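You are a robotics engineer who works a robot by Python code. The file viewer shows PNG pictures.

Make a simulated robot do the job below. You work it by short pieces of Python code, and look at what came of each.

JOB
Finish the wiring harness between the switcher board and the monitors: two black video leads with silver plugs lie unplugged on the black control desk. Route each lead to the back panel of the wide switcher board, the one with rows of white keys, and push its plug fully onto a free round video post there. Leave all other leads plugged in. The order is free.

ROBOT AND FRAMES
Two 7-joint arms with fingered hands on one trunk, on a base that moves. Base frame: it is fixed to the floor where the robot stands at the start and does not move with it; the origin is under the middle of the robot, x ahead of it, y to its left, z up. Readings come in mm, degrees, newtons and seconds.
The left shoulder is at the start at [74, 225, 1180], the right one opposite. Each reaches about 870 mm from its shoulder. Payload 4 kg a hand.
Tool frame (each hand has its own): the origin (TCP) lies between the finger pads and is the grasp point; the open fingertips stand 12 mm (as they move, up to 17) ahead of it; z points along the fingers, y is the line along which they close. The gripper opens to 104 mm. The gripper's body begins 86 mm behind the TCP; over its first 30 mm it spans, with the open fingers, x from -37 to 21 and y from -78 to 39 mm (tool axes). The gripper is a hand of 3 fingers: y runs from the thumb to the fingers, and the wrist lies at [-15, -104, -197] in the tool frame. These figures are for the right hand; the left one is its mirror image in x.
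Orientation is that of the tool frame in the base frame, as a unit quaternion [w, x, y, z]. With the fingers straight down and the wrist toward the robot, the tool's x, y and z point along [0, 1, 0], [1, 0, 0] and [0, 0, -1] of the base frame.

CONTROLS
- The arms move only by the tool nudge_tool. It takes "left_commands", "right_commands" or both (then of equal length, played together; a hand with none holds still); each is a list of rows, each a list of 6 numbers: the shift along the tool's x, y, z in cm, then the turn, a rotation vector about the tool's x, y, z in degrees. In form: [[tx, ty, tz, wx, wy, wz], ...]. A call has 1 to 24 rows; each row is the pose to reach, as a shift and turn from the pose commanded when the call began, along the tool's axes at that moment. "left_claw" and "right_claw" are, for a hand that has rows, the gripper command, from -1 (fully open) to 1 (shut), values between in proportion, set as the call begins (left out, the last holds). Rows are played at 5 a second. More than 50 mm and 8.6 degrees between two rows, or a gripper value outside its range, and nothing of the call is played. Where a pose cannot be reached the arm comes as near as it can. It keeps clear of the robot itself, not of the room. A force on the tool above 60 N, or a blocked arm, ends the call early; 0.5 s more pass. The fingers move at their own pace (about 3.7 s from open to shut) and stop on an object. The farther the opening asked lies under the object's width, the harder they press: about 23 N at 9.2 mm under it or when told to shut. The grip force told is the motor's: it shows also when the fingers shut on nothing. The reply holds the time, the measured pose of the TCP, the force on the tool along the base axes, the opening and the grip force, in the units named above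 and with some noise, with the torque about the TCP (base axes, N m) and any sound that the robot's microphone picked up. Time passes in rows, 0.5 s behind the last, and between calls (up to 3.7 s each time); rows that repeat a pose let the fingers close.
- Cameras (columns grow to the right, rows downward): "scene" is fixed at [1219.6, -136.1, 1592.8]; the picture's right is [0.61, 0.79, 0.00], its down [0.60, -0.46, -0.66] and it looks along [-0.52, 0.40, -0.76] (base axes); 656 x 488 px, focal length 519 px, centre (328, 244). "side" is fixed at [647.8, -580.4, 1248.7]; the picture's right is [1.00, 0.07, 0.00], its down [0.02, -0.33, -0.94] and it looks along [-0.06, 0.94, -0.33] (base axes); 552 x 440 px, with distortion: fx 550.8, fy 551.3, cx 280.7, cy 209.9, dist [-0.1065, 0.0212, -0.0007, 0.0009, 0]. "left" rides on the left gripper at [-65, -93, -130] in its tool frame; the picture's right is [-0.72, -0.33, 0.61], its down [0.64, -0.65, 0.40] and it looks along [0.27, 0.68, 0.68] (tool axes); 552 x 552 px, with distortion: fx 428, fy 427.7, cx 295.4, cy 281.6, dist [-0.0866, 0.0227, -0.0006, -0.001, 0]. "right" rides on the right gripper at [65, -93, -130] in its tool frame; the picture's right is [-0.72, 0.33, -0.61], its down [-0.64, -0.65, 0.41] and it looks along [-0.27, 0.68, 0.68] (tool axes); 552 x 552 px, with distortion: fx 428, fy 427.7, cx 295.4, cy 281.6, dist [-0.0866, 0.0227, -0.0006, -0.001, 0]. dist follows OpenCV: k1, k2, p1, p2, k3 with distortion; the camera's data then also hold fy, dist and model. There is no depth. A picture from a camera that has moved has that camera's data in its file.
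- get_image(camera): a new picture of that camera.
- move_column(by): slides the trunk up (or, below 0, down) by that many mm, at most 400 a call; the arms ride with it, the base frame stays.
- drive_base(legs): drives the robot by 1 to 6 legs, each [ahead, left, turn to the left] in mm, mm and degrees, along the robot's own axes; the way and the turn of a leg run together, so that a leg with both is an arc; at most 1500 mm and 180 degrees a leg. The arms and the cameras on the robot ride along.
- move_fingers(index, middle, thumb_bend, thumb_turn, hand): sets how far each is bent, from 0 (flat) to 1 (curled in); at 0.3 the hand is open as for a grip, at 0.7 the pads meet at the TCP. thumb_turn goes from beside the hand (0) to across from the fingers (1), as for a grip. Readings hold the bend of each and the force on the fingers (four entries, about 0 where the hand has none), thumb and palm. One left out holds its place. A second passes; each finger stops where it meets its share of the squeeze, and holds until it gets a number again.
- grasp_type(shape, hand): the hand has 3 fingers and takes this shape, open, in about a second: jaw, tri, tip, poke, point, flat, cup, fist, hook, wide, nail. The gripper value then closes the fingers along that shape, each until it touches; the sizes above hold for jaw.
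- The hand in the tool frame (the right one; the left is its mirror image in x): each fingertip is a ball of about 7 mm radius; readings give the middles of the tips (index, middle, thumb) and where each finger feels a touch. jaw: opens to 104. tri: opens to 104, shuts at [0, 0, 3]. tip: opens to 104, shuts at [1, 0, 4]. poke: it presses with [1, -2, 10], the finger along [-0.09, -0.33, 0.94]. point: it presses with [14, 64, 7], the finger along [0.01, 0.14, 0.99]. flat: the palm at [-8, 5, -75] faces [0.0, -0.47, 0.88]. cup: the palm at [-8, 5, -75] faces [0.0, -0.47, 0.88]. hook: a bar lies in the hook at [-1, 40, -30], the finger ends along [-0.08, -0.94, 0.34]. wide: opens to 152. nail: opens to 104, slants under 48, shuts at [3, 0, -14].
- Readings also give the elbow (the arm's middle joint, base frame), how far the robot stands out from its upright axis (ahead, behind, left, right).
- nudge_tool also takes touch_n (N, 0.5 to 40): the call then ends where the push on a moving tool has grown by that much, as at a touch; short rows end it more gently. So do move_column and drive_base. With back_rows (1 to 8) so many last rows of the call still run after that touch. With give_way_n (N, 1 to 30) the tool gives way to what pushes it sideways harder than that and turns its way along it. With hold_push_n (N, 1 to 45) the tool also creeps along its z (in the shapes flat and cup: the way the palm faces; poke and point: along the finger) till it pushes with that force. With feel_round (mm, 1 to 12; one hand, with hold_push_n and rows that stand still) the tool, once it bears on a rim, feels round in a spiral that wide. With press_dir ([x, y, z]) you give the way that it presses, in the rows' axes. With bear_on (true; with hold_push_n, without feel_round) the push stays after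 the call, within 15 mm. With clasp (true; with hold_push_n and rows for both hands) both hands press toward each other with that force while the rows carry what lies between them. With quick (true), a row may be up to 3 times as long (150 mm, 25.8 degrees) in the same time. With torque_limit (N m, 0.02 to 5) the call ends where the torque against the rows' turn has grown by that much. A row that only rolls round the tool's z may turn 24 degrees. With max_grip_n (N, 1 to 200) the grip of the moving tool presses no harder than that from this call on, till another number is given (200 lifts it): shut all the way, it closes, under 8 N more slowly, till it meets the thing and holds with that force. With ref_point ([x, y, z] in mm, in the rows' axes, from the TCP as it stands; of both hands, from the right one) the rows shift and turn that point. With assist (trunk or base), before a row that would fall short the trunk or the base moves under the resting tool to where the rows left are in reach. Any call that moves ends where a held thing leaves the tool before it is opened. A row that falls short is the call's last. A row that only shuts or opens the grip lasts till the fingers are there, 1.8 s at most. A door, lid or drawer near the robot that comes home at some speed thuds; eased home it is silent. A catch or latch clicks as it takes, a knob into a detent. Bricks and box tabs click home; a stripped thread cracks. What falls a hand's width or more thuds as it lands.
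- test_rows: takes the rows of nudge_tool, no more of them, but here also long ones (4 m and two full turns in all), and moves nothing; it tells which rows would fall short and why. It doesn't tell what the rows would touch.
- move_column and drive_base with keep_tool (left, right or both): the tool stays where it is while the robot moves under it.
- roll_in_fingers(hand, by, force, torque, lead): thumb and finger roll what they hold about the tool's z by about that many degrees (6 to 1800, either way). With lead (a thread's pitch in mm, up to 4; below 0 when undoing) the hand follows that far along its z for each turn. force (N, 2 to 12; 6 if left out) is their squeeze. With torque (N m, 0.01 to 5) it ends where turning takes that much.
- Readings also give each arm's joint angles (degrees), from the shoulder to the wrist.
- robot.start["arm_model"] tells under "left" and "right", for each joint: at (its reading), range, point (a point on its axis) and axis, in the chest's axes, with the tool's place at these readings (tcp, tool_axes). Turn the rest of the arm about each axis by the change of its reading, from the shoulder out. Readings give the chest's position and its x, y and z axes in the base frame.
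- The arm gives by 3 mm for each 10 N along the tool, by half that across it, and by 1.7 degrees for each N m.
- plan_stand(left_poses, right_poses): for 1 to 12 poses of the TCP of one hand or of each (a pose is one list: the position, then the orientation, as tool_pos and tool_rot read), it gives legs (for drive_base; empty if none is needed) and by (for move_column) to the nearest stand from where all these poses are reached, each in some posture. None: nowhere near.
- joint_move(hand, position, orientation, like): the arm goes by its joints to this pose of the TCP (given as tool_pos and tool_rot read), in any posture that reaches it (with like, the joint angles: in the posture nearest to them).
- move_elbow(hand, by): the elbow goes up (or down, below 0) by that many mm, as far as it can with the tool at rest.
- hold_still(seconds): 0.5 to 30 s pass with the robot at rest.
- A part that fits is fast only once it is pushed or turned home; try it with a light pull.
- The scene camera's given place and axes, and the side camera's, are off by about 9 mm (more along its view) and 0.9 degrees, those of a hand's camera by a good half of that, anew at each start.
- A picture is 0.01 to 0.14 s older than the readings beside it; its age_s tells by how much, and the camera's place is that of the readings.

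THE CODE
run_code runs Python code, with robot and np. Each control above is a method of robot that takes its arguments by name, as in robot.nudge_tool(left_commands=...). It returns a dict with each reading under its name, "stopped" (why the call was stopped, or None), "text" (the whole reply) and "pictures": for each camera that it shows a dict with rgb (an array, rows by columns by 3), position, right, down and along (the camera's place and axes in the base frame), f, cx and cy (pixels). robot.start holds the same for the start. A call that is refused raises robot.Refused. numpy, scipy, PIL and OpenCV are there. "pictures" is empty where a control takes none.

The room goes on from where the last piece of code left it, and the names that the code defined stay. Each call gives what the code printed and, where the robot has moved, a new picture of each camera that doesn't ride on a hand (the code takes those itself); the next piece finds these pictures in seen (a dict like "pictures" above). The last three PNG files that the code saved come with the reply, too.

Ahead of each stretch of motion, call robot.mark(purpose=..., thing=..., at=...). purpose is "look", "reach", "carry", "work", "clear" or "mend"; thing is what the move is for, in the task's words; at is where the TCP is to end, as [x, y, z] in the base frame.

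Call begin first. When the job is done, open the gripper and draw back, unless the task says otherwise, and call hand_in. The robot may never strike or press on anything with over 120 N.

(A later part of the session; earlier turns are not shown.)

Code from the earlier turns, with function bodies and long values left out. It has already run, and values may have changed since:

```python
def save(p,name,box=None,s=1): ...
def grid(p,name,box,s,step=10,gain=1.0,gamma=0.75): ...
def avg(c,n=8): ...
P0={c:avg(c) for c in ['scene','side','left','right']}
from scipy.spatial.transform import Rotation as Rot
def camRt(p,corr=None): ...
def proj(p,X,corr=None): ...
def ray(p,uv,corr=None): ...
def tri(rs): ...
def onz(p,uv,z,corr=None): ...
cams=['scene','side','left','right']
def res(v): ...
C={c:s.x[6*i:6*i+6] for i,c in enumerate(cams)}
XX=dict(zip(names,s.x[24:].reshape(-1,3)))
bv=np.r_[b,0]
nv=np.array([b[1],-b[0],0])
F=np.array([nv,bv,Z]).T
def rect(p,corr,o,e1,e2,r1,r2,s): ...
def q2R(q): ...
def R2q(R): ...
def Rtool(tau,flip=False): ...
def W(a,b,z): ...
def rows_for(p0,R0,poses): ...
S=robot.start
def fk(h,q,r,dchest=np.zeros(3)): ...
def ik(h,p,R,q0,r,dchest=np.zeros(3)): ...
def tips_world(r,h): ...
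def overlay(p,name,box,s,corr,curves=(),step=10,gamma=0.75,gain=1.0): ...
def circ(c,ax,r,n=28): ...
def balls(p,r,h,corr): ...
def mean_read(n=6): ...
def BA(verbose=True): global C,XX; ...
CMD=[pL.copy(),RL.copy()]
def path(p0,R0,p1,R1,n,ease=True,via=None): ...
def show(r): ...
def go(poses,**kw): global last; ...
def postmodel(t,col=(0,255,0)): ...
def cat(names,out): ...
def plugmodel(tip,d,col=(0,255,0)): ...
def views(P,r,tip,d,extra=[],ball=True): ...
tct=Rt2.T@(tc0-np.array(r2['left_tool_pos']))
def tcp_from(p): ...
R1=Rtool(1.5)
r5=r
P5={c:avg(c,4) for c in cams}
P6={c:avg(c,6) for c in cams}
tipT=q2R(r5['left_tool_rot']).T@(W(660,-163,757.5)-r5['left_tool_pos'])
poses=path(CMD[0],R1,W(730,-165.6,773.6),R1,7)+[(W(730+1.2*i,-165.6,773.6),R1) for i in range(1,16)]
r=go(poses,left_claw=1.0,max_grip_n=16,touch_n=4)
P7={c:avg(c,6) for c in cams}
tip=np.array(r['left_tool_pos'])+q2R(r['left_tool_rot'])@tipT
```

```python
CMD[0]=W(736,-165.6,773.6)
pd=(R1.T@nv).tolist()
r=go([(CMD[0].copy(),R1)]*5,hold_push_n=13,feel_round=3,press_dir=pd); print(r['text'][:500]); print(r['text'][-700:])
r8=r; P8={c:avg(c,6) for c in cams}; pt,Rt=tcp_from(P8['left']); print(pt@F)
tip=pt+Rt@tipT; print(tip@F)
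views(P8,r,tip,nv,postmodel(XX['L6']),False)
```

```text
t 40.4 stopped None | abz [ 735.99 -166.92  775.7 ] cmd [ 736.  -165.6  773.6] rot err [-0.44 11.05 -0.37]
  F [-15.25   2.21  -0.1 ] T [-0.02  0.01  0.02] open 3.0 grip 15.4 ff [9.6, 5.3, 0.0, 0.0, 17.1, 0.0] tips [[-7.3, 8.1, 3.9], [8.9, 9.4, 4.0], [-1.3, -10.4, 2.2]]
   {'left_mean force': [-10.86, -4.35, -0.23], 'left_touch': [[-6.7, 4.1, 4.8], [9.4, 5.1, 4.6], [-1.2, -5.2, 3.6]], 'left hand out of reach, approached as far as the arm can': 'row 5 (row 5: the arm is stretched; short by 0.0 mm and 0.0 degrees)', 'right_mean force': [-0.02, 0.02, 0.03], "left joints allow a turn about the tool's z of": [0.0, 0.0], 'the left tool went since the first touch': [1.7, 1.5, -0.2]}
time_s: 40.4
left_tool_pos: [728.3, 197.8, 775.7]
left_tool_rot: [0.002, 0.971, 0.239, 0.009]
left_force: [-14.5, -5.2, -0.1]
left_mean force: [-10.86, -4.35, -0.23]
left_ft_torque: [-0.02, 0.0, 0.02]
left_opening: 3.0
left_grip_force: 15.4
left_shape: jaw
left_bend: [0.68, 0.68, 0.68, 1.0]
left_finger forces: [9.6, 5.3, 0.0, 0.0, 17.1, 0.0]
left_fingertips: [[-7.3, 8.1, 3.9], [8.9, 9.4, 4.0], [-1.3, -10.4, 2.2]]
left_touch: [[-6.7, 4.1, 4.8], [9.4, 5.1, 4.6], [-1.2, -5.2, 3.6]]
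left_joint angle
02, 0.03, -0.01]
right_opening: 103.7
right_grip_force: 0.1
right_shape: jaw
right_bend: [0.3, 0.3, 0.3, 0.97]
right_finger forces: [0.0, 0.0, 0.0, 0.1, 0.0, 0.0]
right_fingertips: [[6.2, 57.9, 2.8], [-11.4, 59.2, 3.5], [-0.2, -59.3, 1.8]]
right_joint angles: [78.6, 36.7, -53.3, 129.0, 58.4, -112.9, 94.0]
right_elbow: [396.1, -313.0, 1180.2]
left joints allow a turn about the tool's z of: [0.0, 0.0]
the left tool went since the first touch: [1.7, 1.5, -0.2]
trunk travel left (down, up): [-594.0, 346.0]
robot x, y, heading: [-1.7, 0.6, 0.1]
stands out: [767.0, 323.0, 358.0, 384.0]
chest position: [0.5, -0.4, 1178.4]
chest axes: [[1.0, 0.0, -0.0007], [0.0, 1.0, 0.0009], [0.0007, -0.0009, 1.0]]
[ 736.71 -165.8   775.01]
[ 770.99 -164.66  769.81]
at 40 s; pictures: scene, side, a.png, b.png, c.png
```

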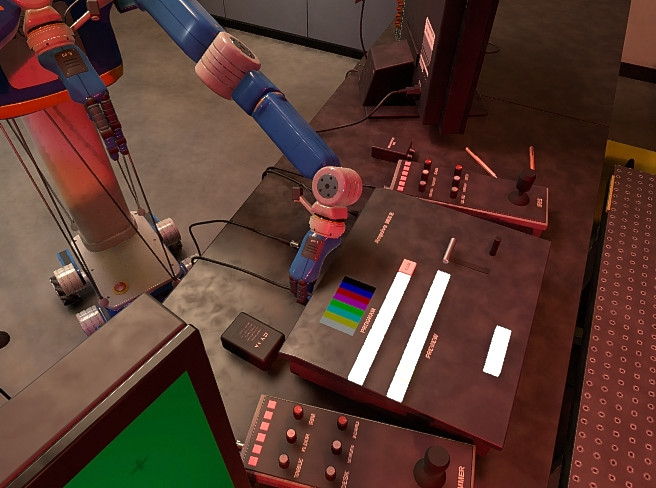

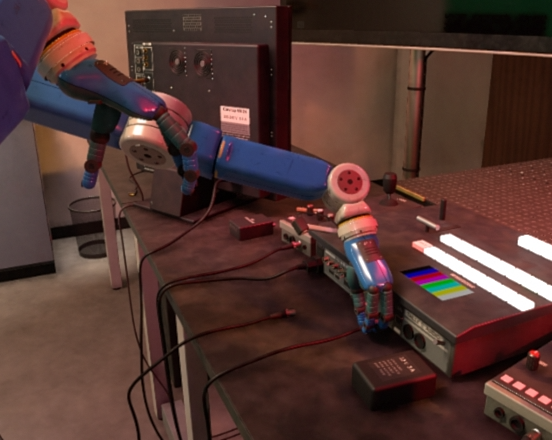

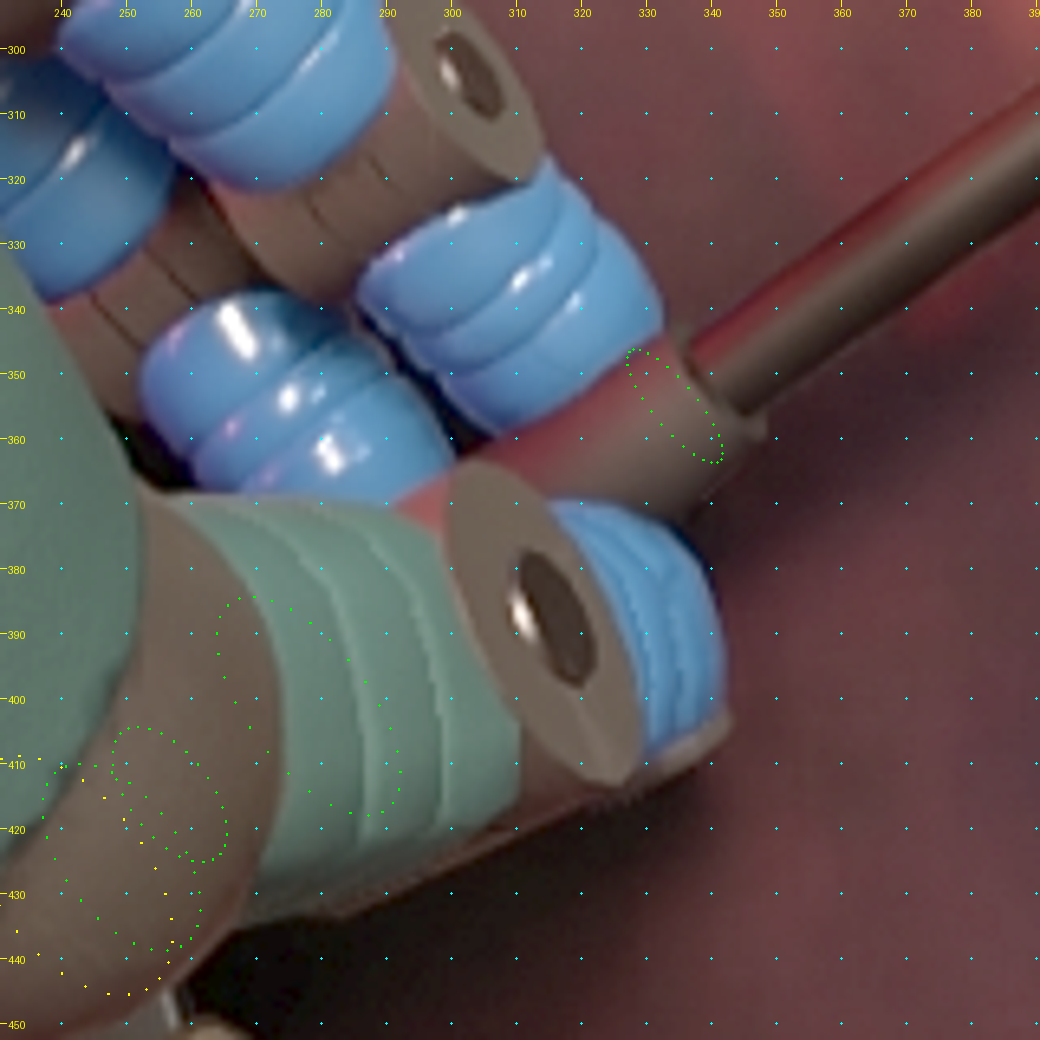

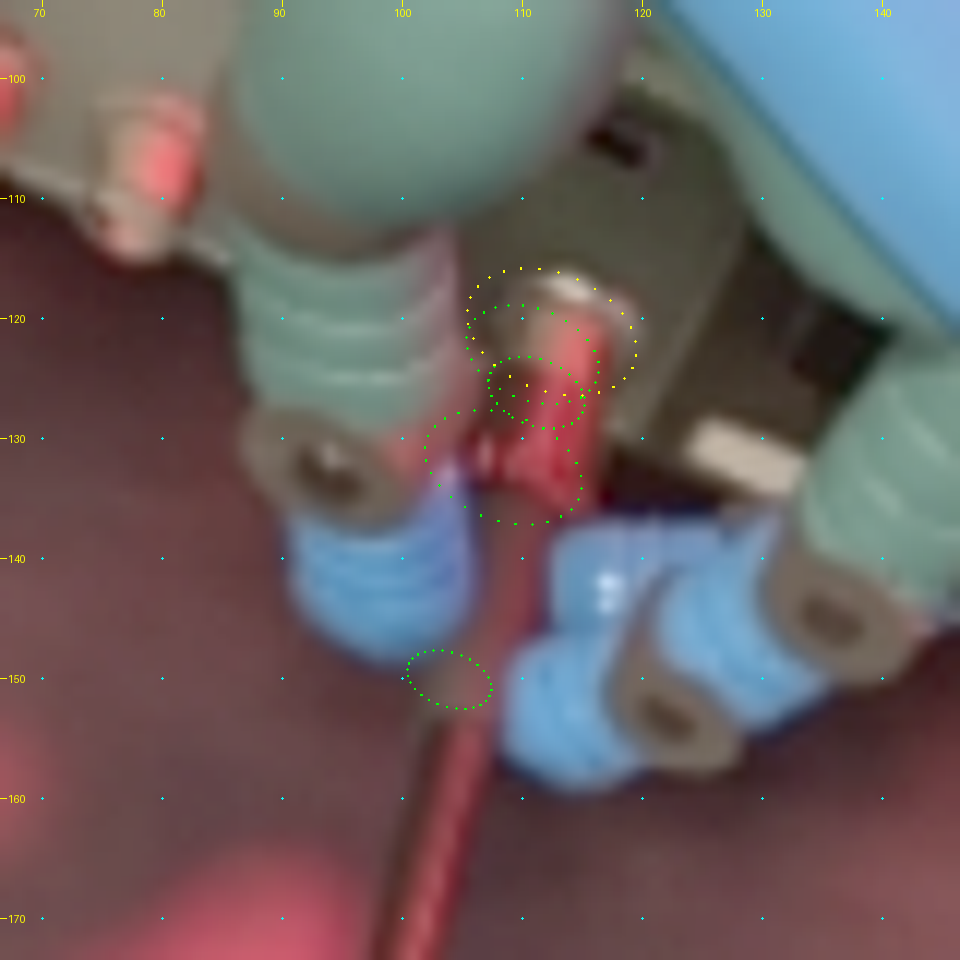

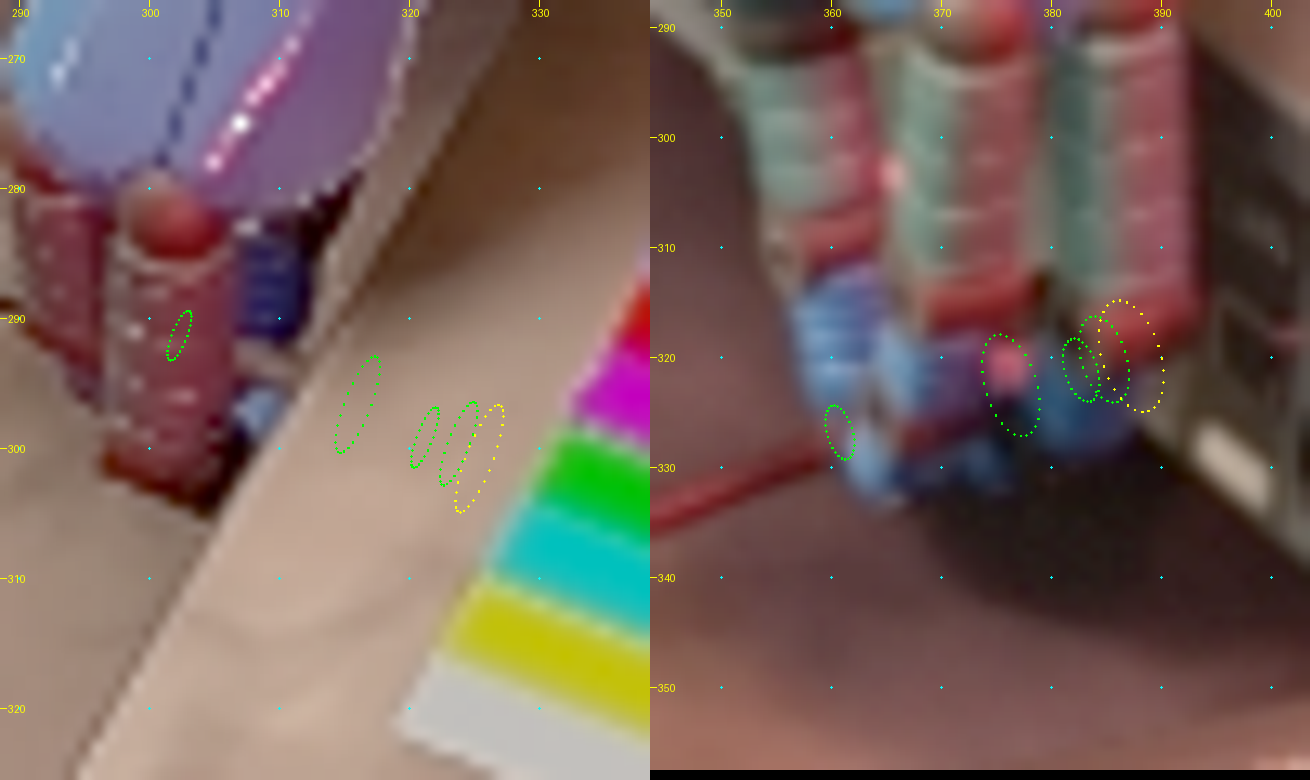

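```python
def still(n=5):
    rs=[robot.hold_still(seconds=0.5) for i in range(n)]
    Fm=np.array([x['left_mean force'] for x in rs])@F; Tm=np.array([x['left_ft_torque'] for x in rs])@F; p=np.array([x['left_tool_pos'] for x in rs])@F
    print('t',rs[-1]['time_s']); print(np.c_[Fm,Tm*1000,p]); print('mean',Fm.mean(0),Tm.mean(0)*1000,p.mean(0))
    return rs
rs=still(5); print(rs[-1]['left_joint angles'],rs[-1]['left_elbow'])
grid(P8['left'],'a.png',(0,330,400,552),3,20,1.5,0.6)
```

```text
t 43.0
[[ -15.23    2.39   -0.16   22.9    21.8    40.    736.03 -167.06  775.4 ]
 [ -14.89    2.01    0.15  -26.5    14.07   30.    735.94 -167.01  775.4 ]
 [ -14.08    1.74    0.25    6.34   75.89    0.    735.94 -167.01  775.4 ]
 [ -13.72    1.84    0.33    5.24   31.19   50.    735.94 -167.01  775.4 ]
 [ -14.35    2.37    0.3     0.      0.     50.    735.77 -166.92  775.5 ]]
mean [-14.45   2.07   0.17] [ 1.6  28.59 34.  ] [ 735.93 -167.    775.42]
[64.0, 20.8, -29.5, 11.4, 85.4, -61.8, -80.6] [386.9, 262.0, 1078.9]
at 43 s; pictures: scene, side, a.png
```

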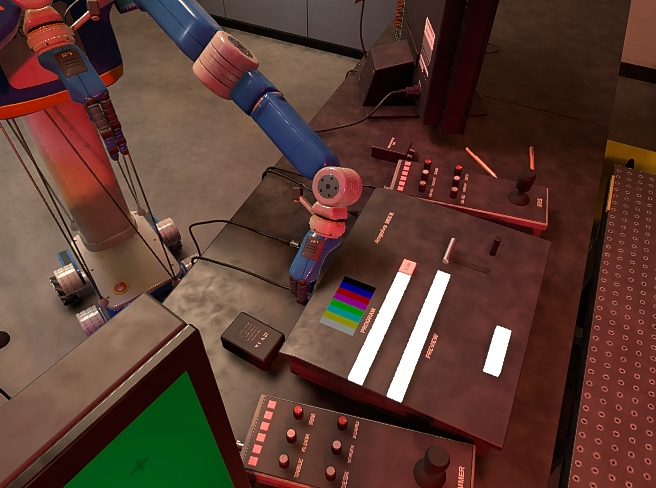

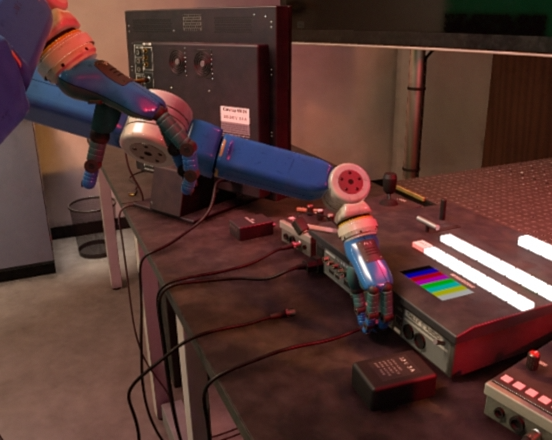

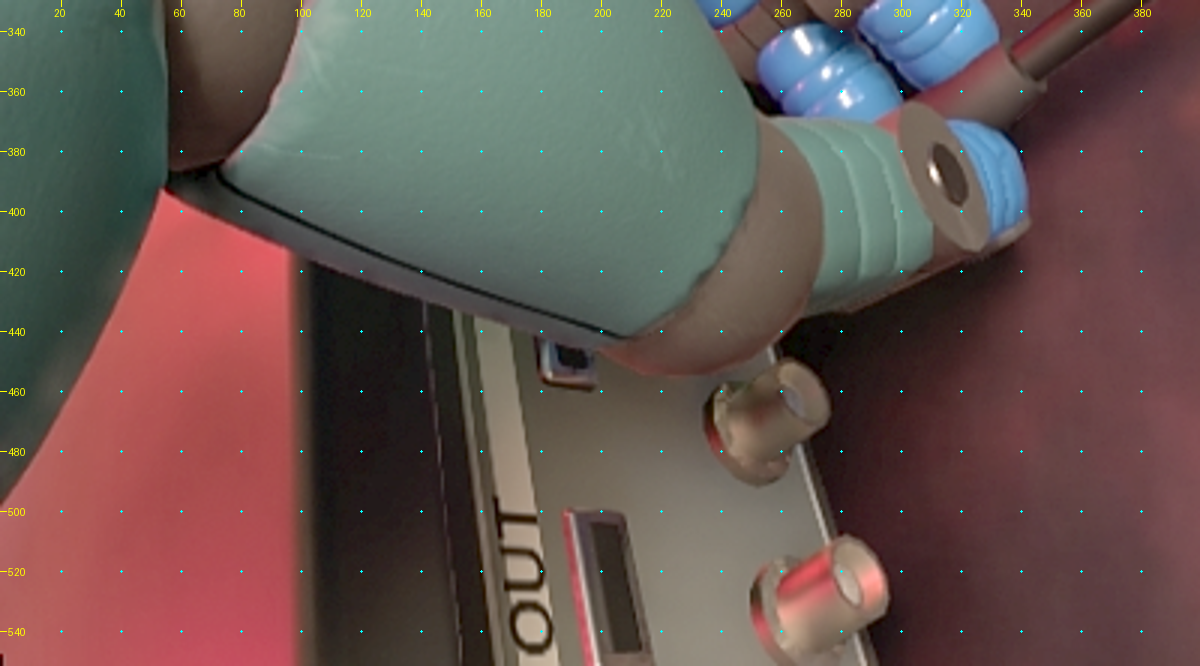

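```python
P9={c:avg(c,16) for c in cams}
print(proj(P9['left'],np.array([XX[k] for k in ['L6','L5','L4']]),C['left']))
print(proj(P7['left'],np.array([XX[k] for k in ['L6','L5','L4']]),C['left']))
overlay(P9['left'],'c1.png',(225,430,305,552),8,C['left'],postmodel(XX['L5'])+postmodel(XX['L4']),10,0.6,1.3)
overlay(P7['left'],'c2.png',(225,430,305,552),8,C['left'],postmodel(XX['L5'])+postmodel(XX['L4']),10,0.6,1.3)
cat(['c1.png','c2.png'],'a.png')
grid(P0['right'],'c1.png',(95,110,130,160),14,10,1.4,0.7)
grid(P7['right'],'c2.png',(95,110,130,160),14,10,1.8,0.7)
grid(P9['right'],'c3.png',(95,110,130,160),14,10,1.8,0.7)
cat(['c1.png','c2.png','c3.png'],'b.png')
overlay(P6['left'],'c.png',(180,420,300,552),8,C['left'],postmodel(XX['L5'])+postmodel(XX['L6']),10,0.6,1.3)
```

```text
[[256.08 414.96]
 [269.25 457.36]
 [289.36 519.01]]
[[252.22 421.52]
 [265.07 464.26]
 [284.64 526.23]]
at 43 s; pictures: a.png, b.png, c.png
```

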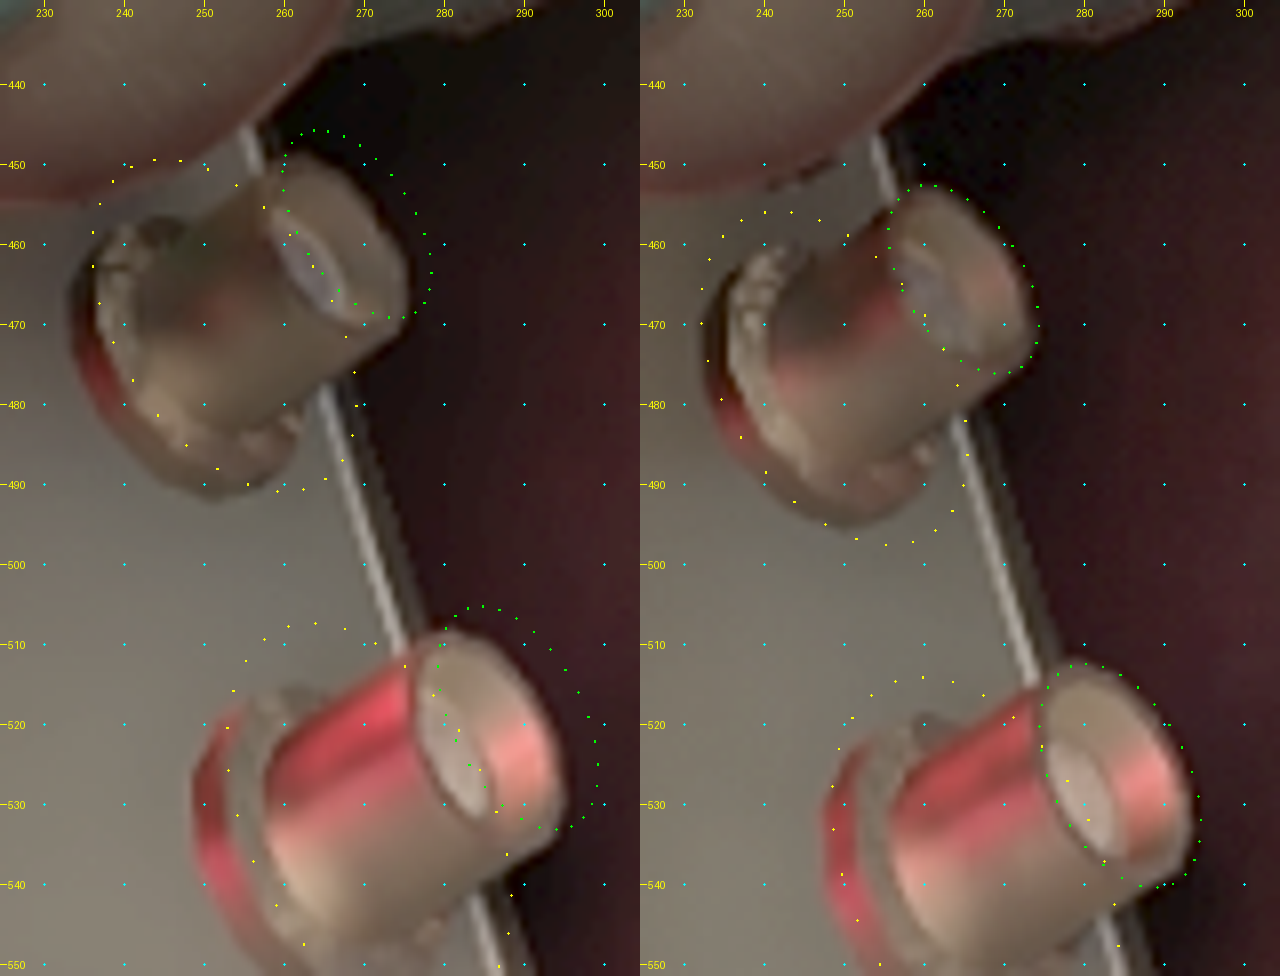

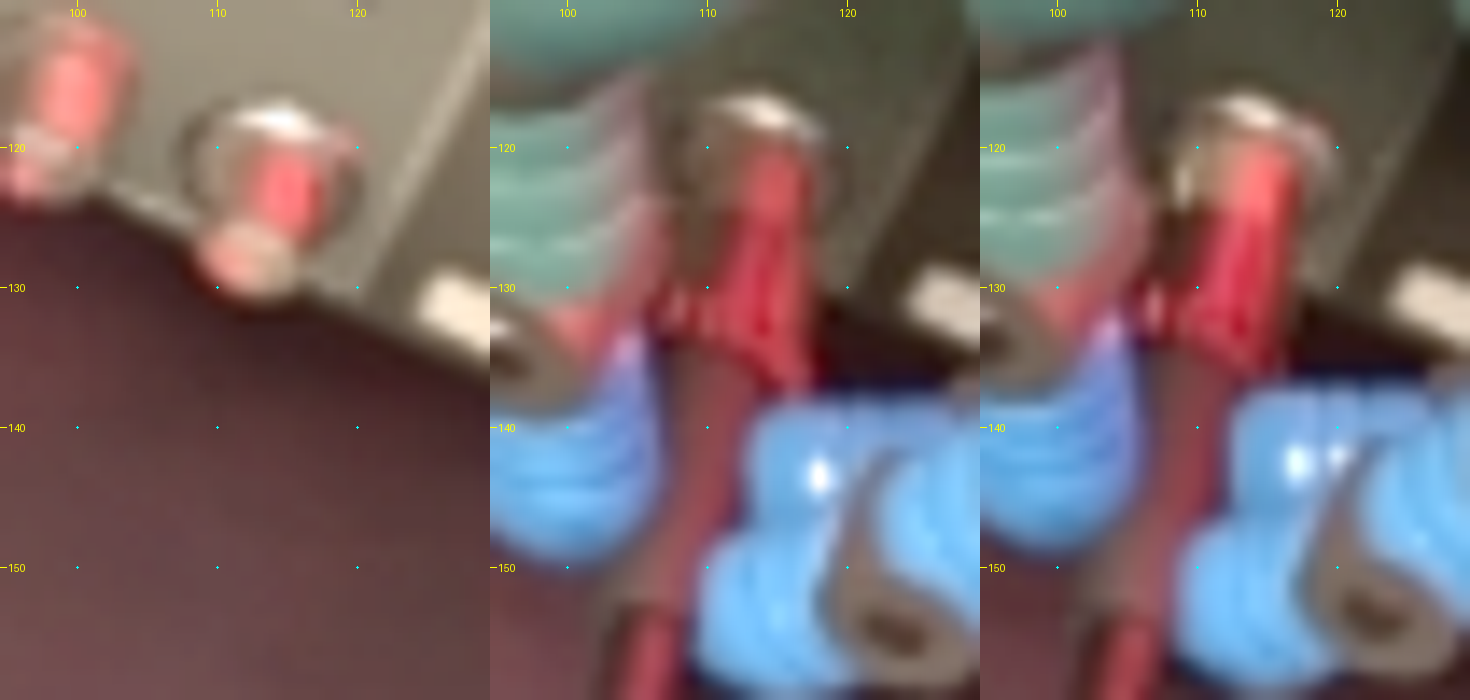

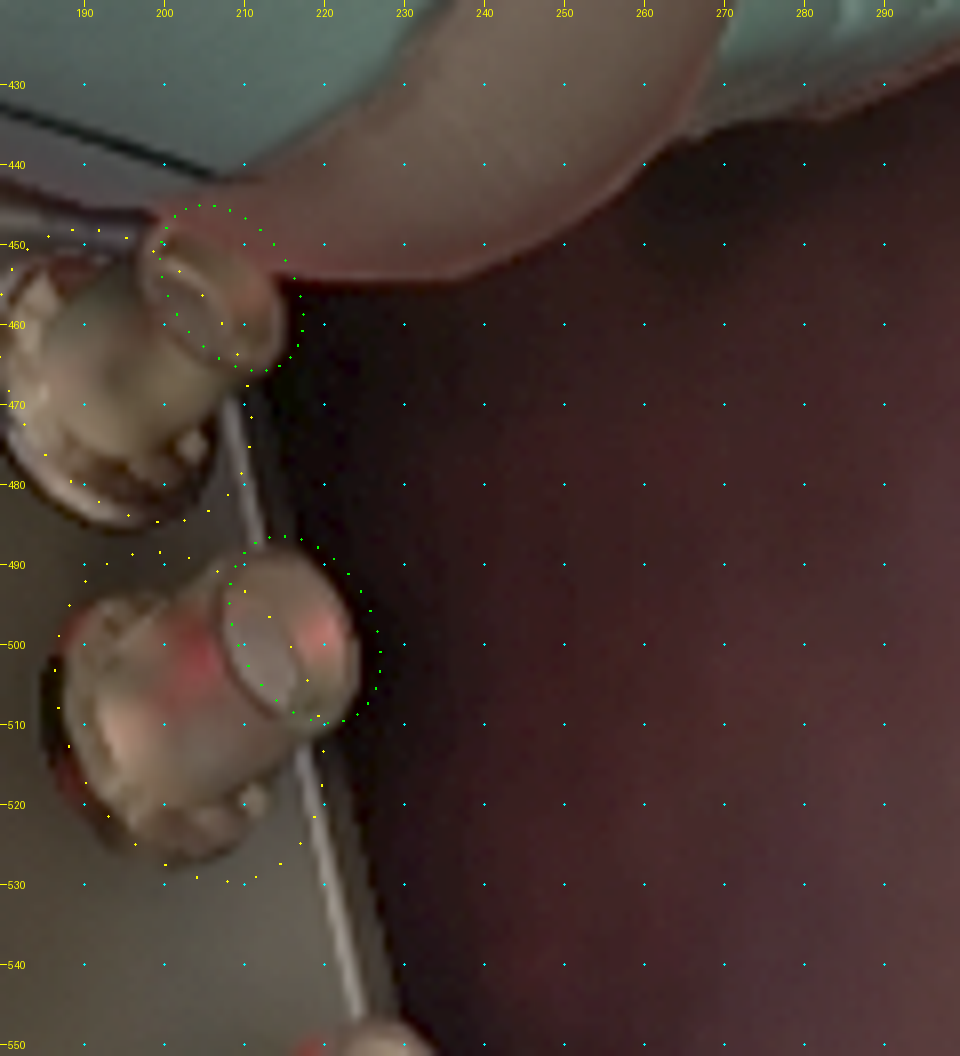

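```python
robot.mark(purpose='mend',thing='first plug, lining it up with the video post',at=W(726,-167,776.5).tolist())
CMD[0]=W(745,-165.6,773.6)
r=go(path(CMD[0],R1,W(729,-165.8,774.9),R1,5))
if np.array(r['left_tool_pos'])@nv<730:
    r=robot.move_column(by=-70,keep_tool='left'); show(r); print(r['left_joint angles'],r['right_tool_pos'])
r10=r; P10={c:avg(c,8) for c in cams}; pt,Rt=tcp_from(P10['left']); print(pt@F)
tip=pt+Rt@tipT; print(tip@F)
views(P10,r,tip,nv,postmodel(XX['L6']),False)
overlay(P10['left'],'a.png',(200,300,400,552),4.5,C['left'],postmodel(XX['L5'])+postmodel(XX['L4'])+postmodel(XX['L6'])+plugmodel(tip,nv),10,0.6,1.3)
print(proj(P10['left'],np.array([XX[k] for k in ['L6','L5','L4']]),C['left']))
```

```text
t 44.0 stopped stopped in row 4 (left hand): the held thing left the tool; the commanded pose is now the measured one | abz [ 730.5  -166.61  776.1 ] cmd [ 729.  -165.8  774.9] rot err [-0.32 10.78  0.12]
  F [-0.41 -0.35 -0.4 ] T [ 0.06 -0.04  0.01] open 0.0 grip 3.9 ff [0.0, 0.1, 0.0, 0.0, 0.0, 0.0] tips [[-6.6, 3.3, 3.4], [10.2, 4.2, 3.6], [1.6, -4.4, 2.6]]
   {"left joints allow a turn about the tool's z of": [0.0, -140.0], 'stopped in row 4 (left hand)': 'the held thing left the tool; the commanded pose is now the measured one'}
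[ 731.77 -166.24  776.84]
[ 766.06 -164.82  771.81]
[[252.   422.52]
 [264.46 464.89]
 [283.43 526.23]]
at 44 s; pictures: scene, side, b.png, c.png, a.png
```

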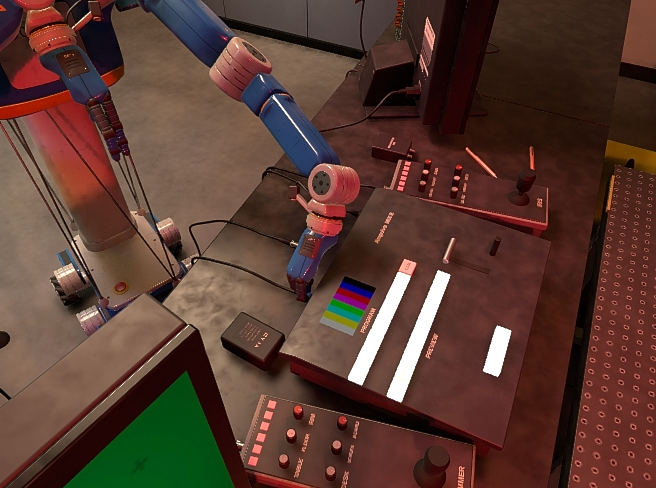

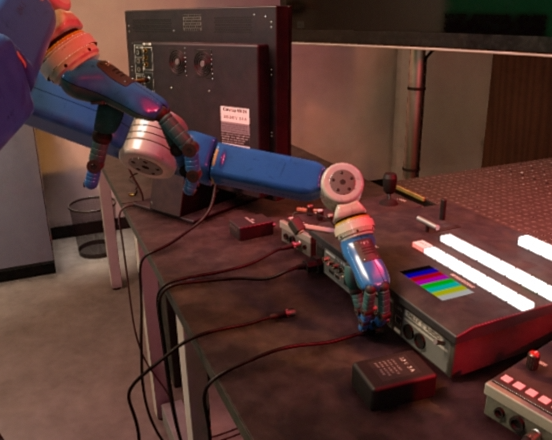

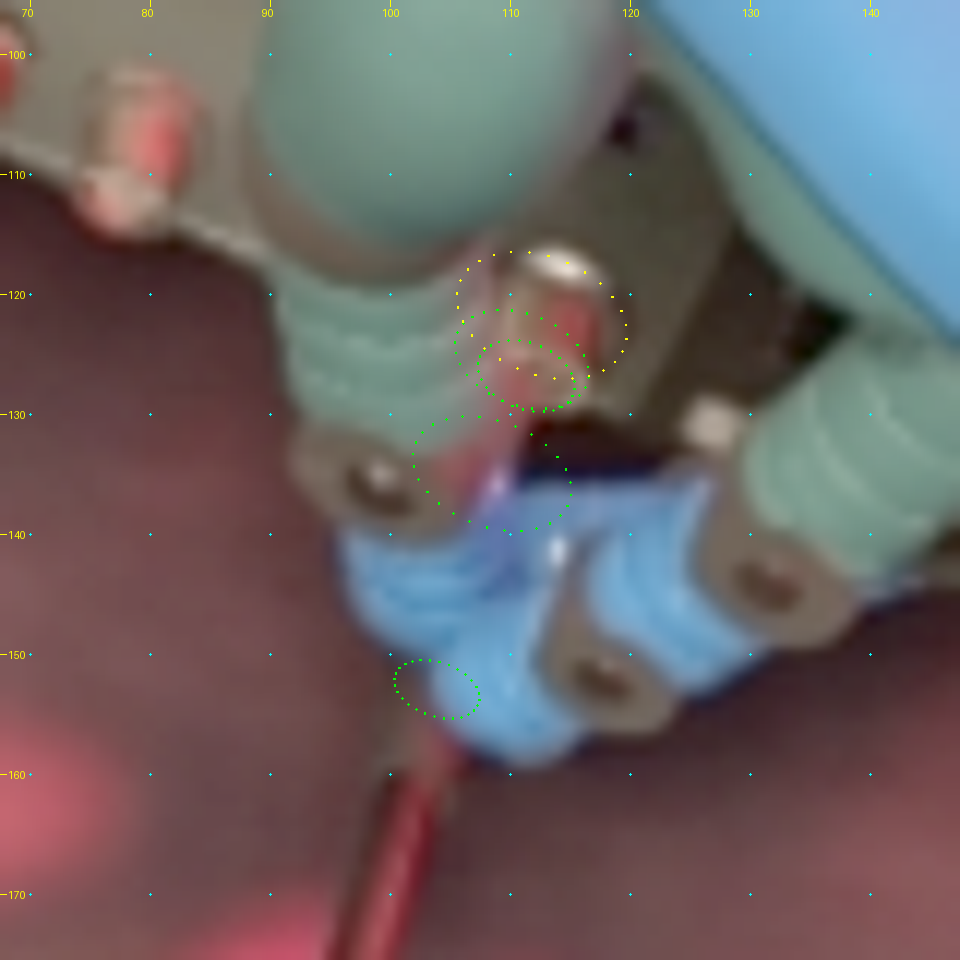

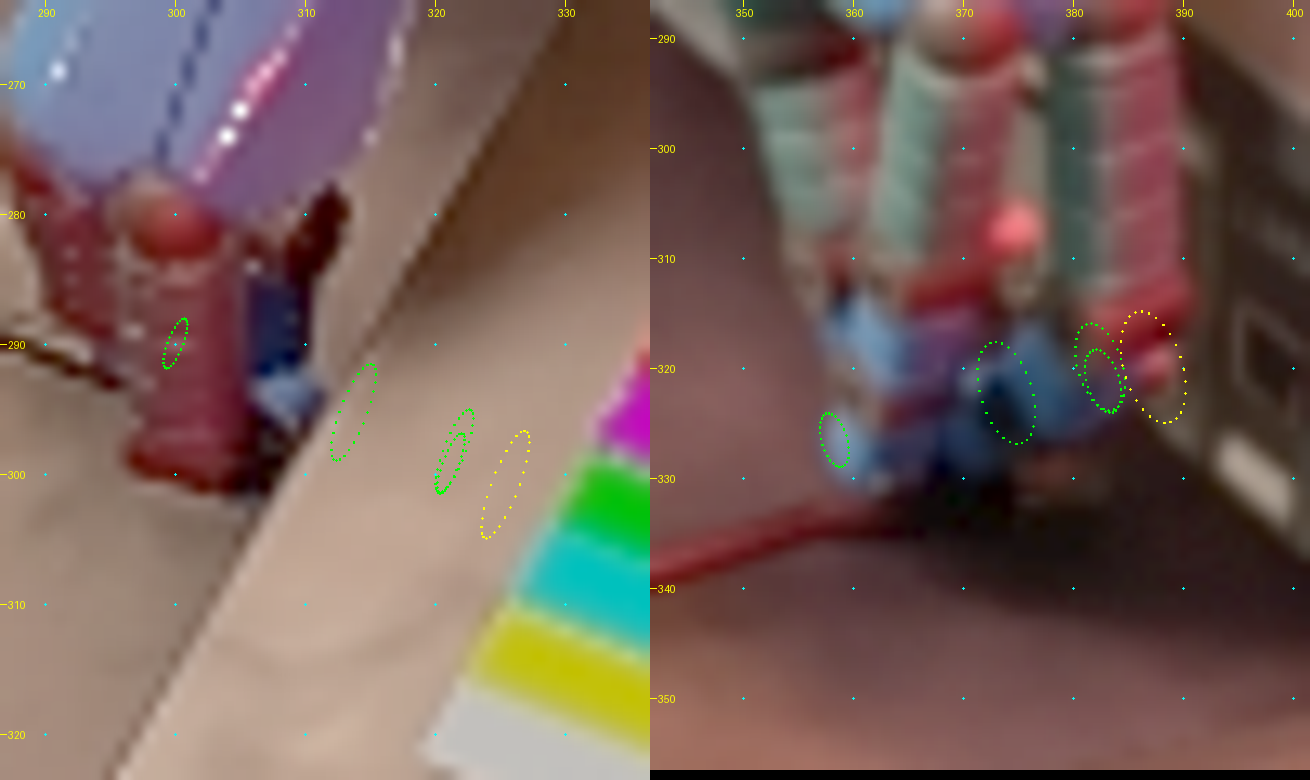

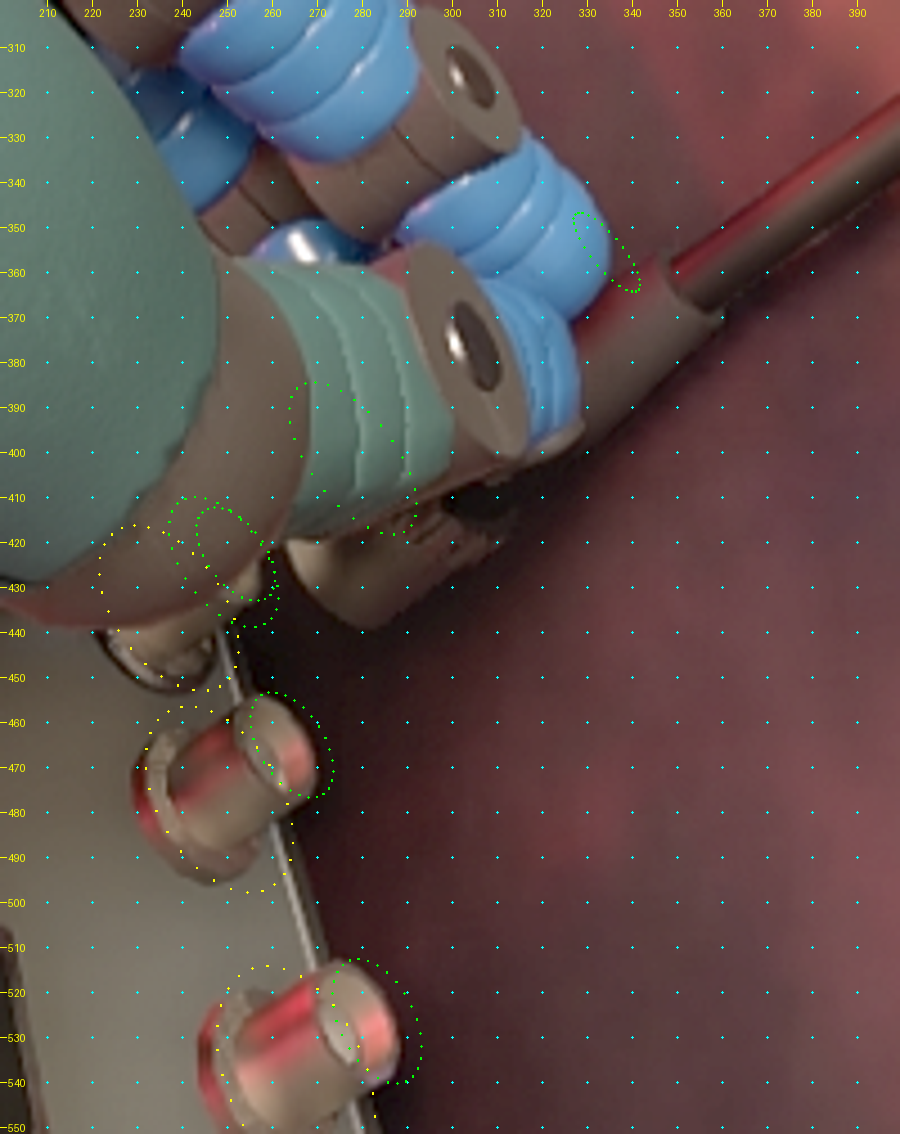

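```python
off=np.array([3.3,-0.4])  # overlay minus real, from L5/L4
for uv in [(352.8,363.7),(277,426.5)]: print(onz(P10['left'],np.array(uv)+off,757.7,C['left'])@F)
print(onz(P10['right'],(102,161.5),757.7,C['right'])@F)
tA=W(762,-166,757.5)
overlay(P10['left'],'a.png',(240,330,380,460),8,C['left'],postmodel(XX['L5'])+plugmodel(tA,nv),10,0.55,1.6)
# right hand observation pose
pR=np.array(S['right_tool_pos']); RR=q2R(S['right_tool_rot'])
Rc,tc=camRt(P0['right']); RctR=RR.T@Rc; tctR=RR.T@(tc-pR)
def virt(p,R):
    q=dict(P0['right']); M=R@RctR; q['position']=p+R@tctR; q['right'],q['down'],q['along']=M.T; return q
for yaw,pit,roll in [(0,0,0),(20,10,0),(25,15,0),(30,15,0),(35,15,0)]:
    R=Rot.from_rotvec(-bv*np.radians(pit)).as_matrix()@Rot.from_euler('z',yaw,degrees=True).as_matrix()@RR
    cam=W(520,-128,965); p=cam-R@tctR; v=virt(p,R)
    q,e=ik('right',p,R,np.array(S['right_joint angles']),S,np.array([0,0,-100.])); pts=fk('right',q,S,np.array([0,0,-100.]))[2]
    print(yaw,pit,'tcp',p@F,'px',proj(v,np.array([XX['L6'],XX['U6'],XX['Btip'],XX['Bboot']]),C['right']).round().tolist(),q.round(),round(e,1))
    print('   tips',((p+np.array(S['right_fingertips'])@R.T)@F).round().tolist(),'elbow',(pts[3]@F).round(),'wrist',(pts[5]@F).round())
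for p in [W(742,-166,775),W(624,-54,762),W(742,-51,799)]:
    q,e=ik('left',p,R1,np.array([45,30,-30,60,70,-60,-50.]),S,np.array([0,0,-100.])); pts=fk('left',q,S,np.array([0,0,-100.]))[2]
    print(q.round(),(pts[3]@F).round(),(pts[5]@F).round(),'cam',((p+R1@tct)@F).round())
```

```text
[ 718.52 -165.17  757.7 ]
[ 761.74 -163.94  757.7 ]
[ 718.12 -167.05  757.7 ]
0 0 tcp [ 570.42 -229.85  836.4 ] px [[141.0, 72.0], [-81.0, -94.0], [-183.0, 126.0], [-249.0, 223.0]] [ 75.  24. -68.  88.  42. -84.  77.] 0.0
   tips [[624.0, -252.0, 834.0], [617.0, -268.0, 833.0], [518.0, -202.0, 835.0]] elbow [ 236. -413. 1028.] wrist [ 471. -194. 1034.]
20 10 tcp [ 623.29 -206.46  852.63] px [[202.0, 221.0], [65.0, 80.0], [-81.0, 222.0], [-172.0, 293.0]] [ 75.  24. -69.  84.  39. -64.  62.] 0.0
   tips [[681.0, -208.0, 860.0], [680.0, -226.0, 859.0], [566.0, -198.0, 841.0]] elbow [ 238. -411. 1030.] wrist [ 485. -207. 1029.]
25 15 tcp [ 639.   -199.    863.75] px [[197.0, 270.0], [71.0, 130.0], [-88.0, 260.0], [-193.0, 329.0]] [ 76.  24. -69.  84.  36. -58.  61.] 0.0
   tips [[696.0, -196.0, 876.0], [696.0, -213.0, 875.0], [582.0, -196.0, 847.0]] elbow [ 238. -412. 1032.] wrist [ 487. -208. 1027.]
30 15 tcp [ 644.65 -190.99  865.26] px [[212.0, 288.0], [100.0, 144.0], [-62.0, 261.0], [-166.0, 322.0]] [ 76.  24. -69.  82.  38. -54.  55.] 0.0
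   tips [[701.0, -183.0, 877.0], [703.0, -200.0, 877.0], [588.0, -193.0, 848.0]] elbow [ 241. -408. 1034.] wrist [ 493. -209. 1029.]
35 15 tcp [ 649.6  -182.51  866.59] px [[226.0, 307.0], [127.0, 160.0], [-38.0, 264.0], [-141.0, 316.0]] [ 77.  23. -69.  80.  42. -51.  48.] 0.0
   tips [[705.0, -169.0, 878.0], [709.0, -187.0, 879.0], [593.0, -190.0, 850.0]] elbow [ 244. -404. 1035.] wrist [ 500. -210. 1031.]
[ 60.  30. -26.  40.  77. -71. -59.] [478. 107. 976.] [752. -62. 973.] cam [673. -72. 902.]
[ 29.  50. -21.  92.  78. -72. -40.] [419. 284. 911.] [634.  50. 960.] cam [555.  40. 889.]
[ 48.  44. -21.  58.  82. -78. -58.] [472. 208. 962.] [752.  53. 997.] cam [673.  43. 926.]
at 44 s; pictures: a.png
```

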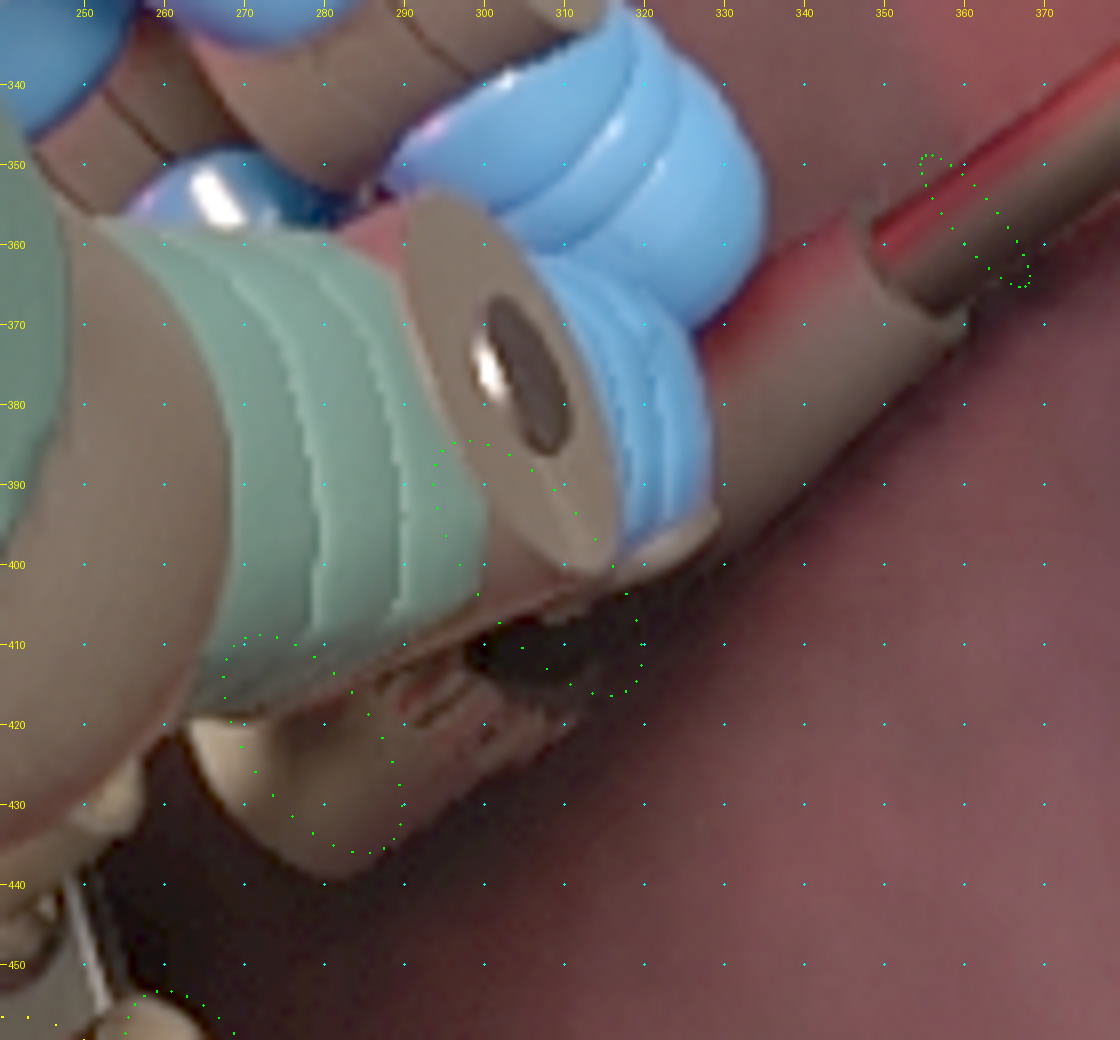

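```python
robot.mark(purpose='mend',thing='plug of the first black video lead',at=W(730.5,-166.5,776).tolist())
r=robot.move_column(by=-130,keep_tool='left'); show(r); print(r['left_joint angles'],r['right_tool_pos'])
CMD[0]=W(730.5,-166.6,776.1)
CR=[np.array(r['right_tool_pos']),q2R(r['right_tool_rot'])]
Rob=Rot.from_rotvec(-bv*np.radians(12)).as_matrix()@Rot.from_euler('z',20,degrees=True).as_matrix()@RR
pob=W(485,-120,975)-Rob@tctR
rr=rows_for(CR[0],CR[1],path(CR[0],CR[1],pob,Rob,12))
print(robot.test_rows(right_commands=rr)['text'])
```

```text
t 46.7 stopped None | abz [ 729.65 -164.57  777.7 ] cmd [ 729.  -165.8  774.9] rot err [-0.32 10.78  0.12]
  F [-0.6  -0.92  0.1 ] T [ 0.02  0.01 -0.02] open 0.0 grip 2.5 ff [0.0, 0.0, 0.0, 0.1, 0.0, 0.0] tips [[-6.5, 3.4, 4.4], [10.2, 4.2, 3.6], [3.0, -4.9, 2.0]]
   {}
[58.5, 36.1, -31.4, 52.2, 81.3, -71.9, -50.7] [442.7, 4.7, 938.6]
every row is in reach
right fingertips at the last pose, as now bent (base frame): [[666.0, 127.0, 878.0], [673.0, 111.0, 876.0], [560.0, 82.0, 855.0]]
at 47 s; pictures: scene, side
```

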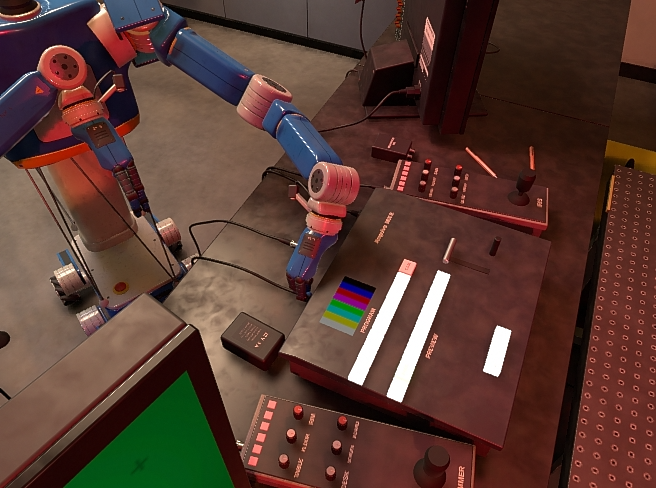

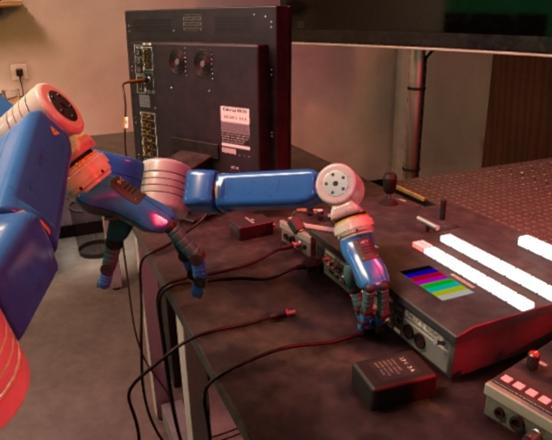

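```python
CMD[1]=q2R(r10['left_tool_rot'])
robot.mark(purpose='mend',thing='plug of the first black video lead, with the right camera brought near',at=W(729.5,-165.7,767).tolist())
poses=[(CMD[0].copy(),CMD[1].copy())]*3+path(CMD[0],CMD[1],W(730,-167.3,765.5),R1,9)
r=go(poses,left_claw=0.57,right_commands=rr)
r11=r; P11={c:avg(c,8) for c in cams}; pt,Rt=tcp_from(P11['left']); print(pt@F)
tA=W(764,-165,757.5)
views(P11,r,tA,nv,postmodel(XX['L6']),True)
overlay(P11['right'],'c.png',(0,0,400,400),2.7,C['right'],sum([postmodel(XX[k]) for k in ['L6','U6','L3']],[]),20,0.7,1.2)
```

```text
t 50.4 stopped None | abz [ 729.89 -165.83  767.3 ] cmd [ 730.  -167.3  765.5] rot err [-0.19 10.39  0.25]
  F [-0.18  0.09  0.1 ] T [-0.01 -0.    0.04] open 22.6 grip 0.1 ff [0.0, 0.0, 0.0, 0.1, 0.0, 0.0] tips [[-6.1, 17.5, 4.3], [11.1, 18.0, 3.2], [0.2, -19.1, 3.0]]
   {"left joints allow a turn about the tool's z of": [20.0, -80.0], "right joints allow a turn about the tool's z of": [120.0, -130.0]}
[ 731.15 -166.67  766.39]
at 50 s; pictures: scene, side, a.png, b.png, c.png
```

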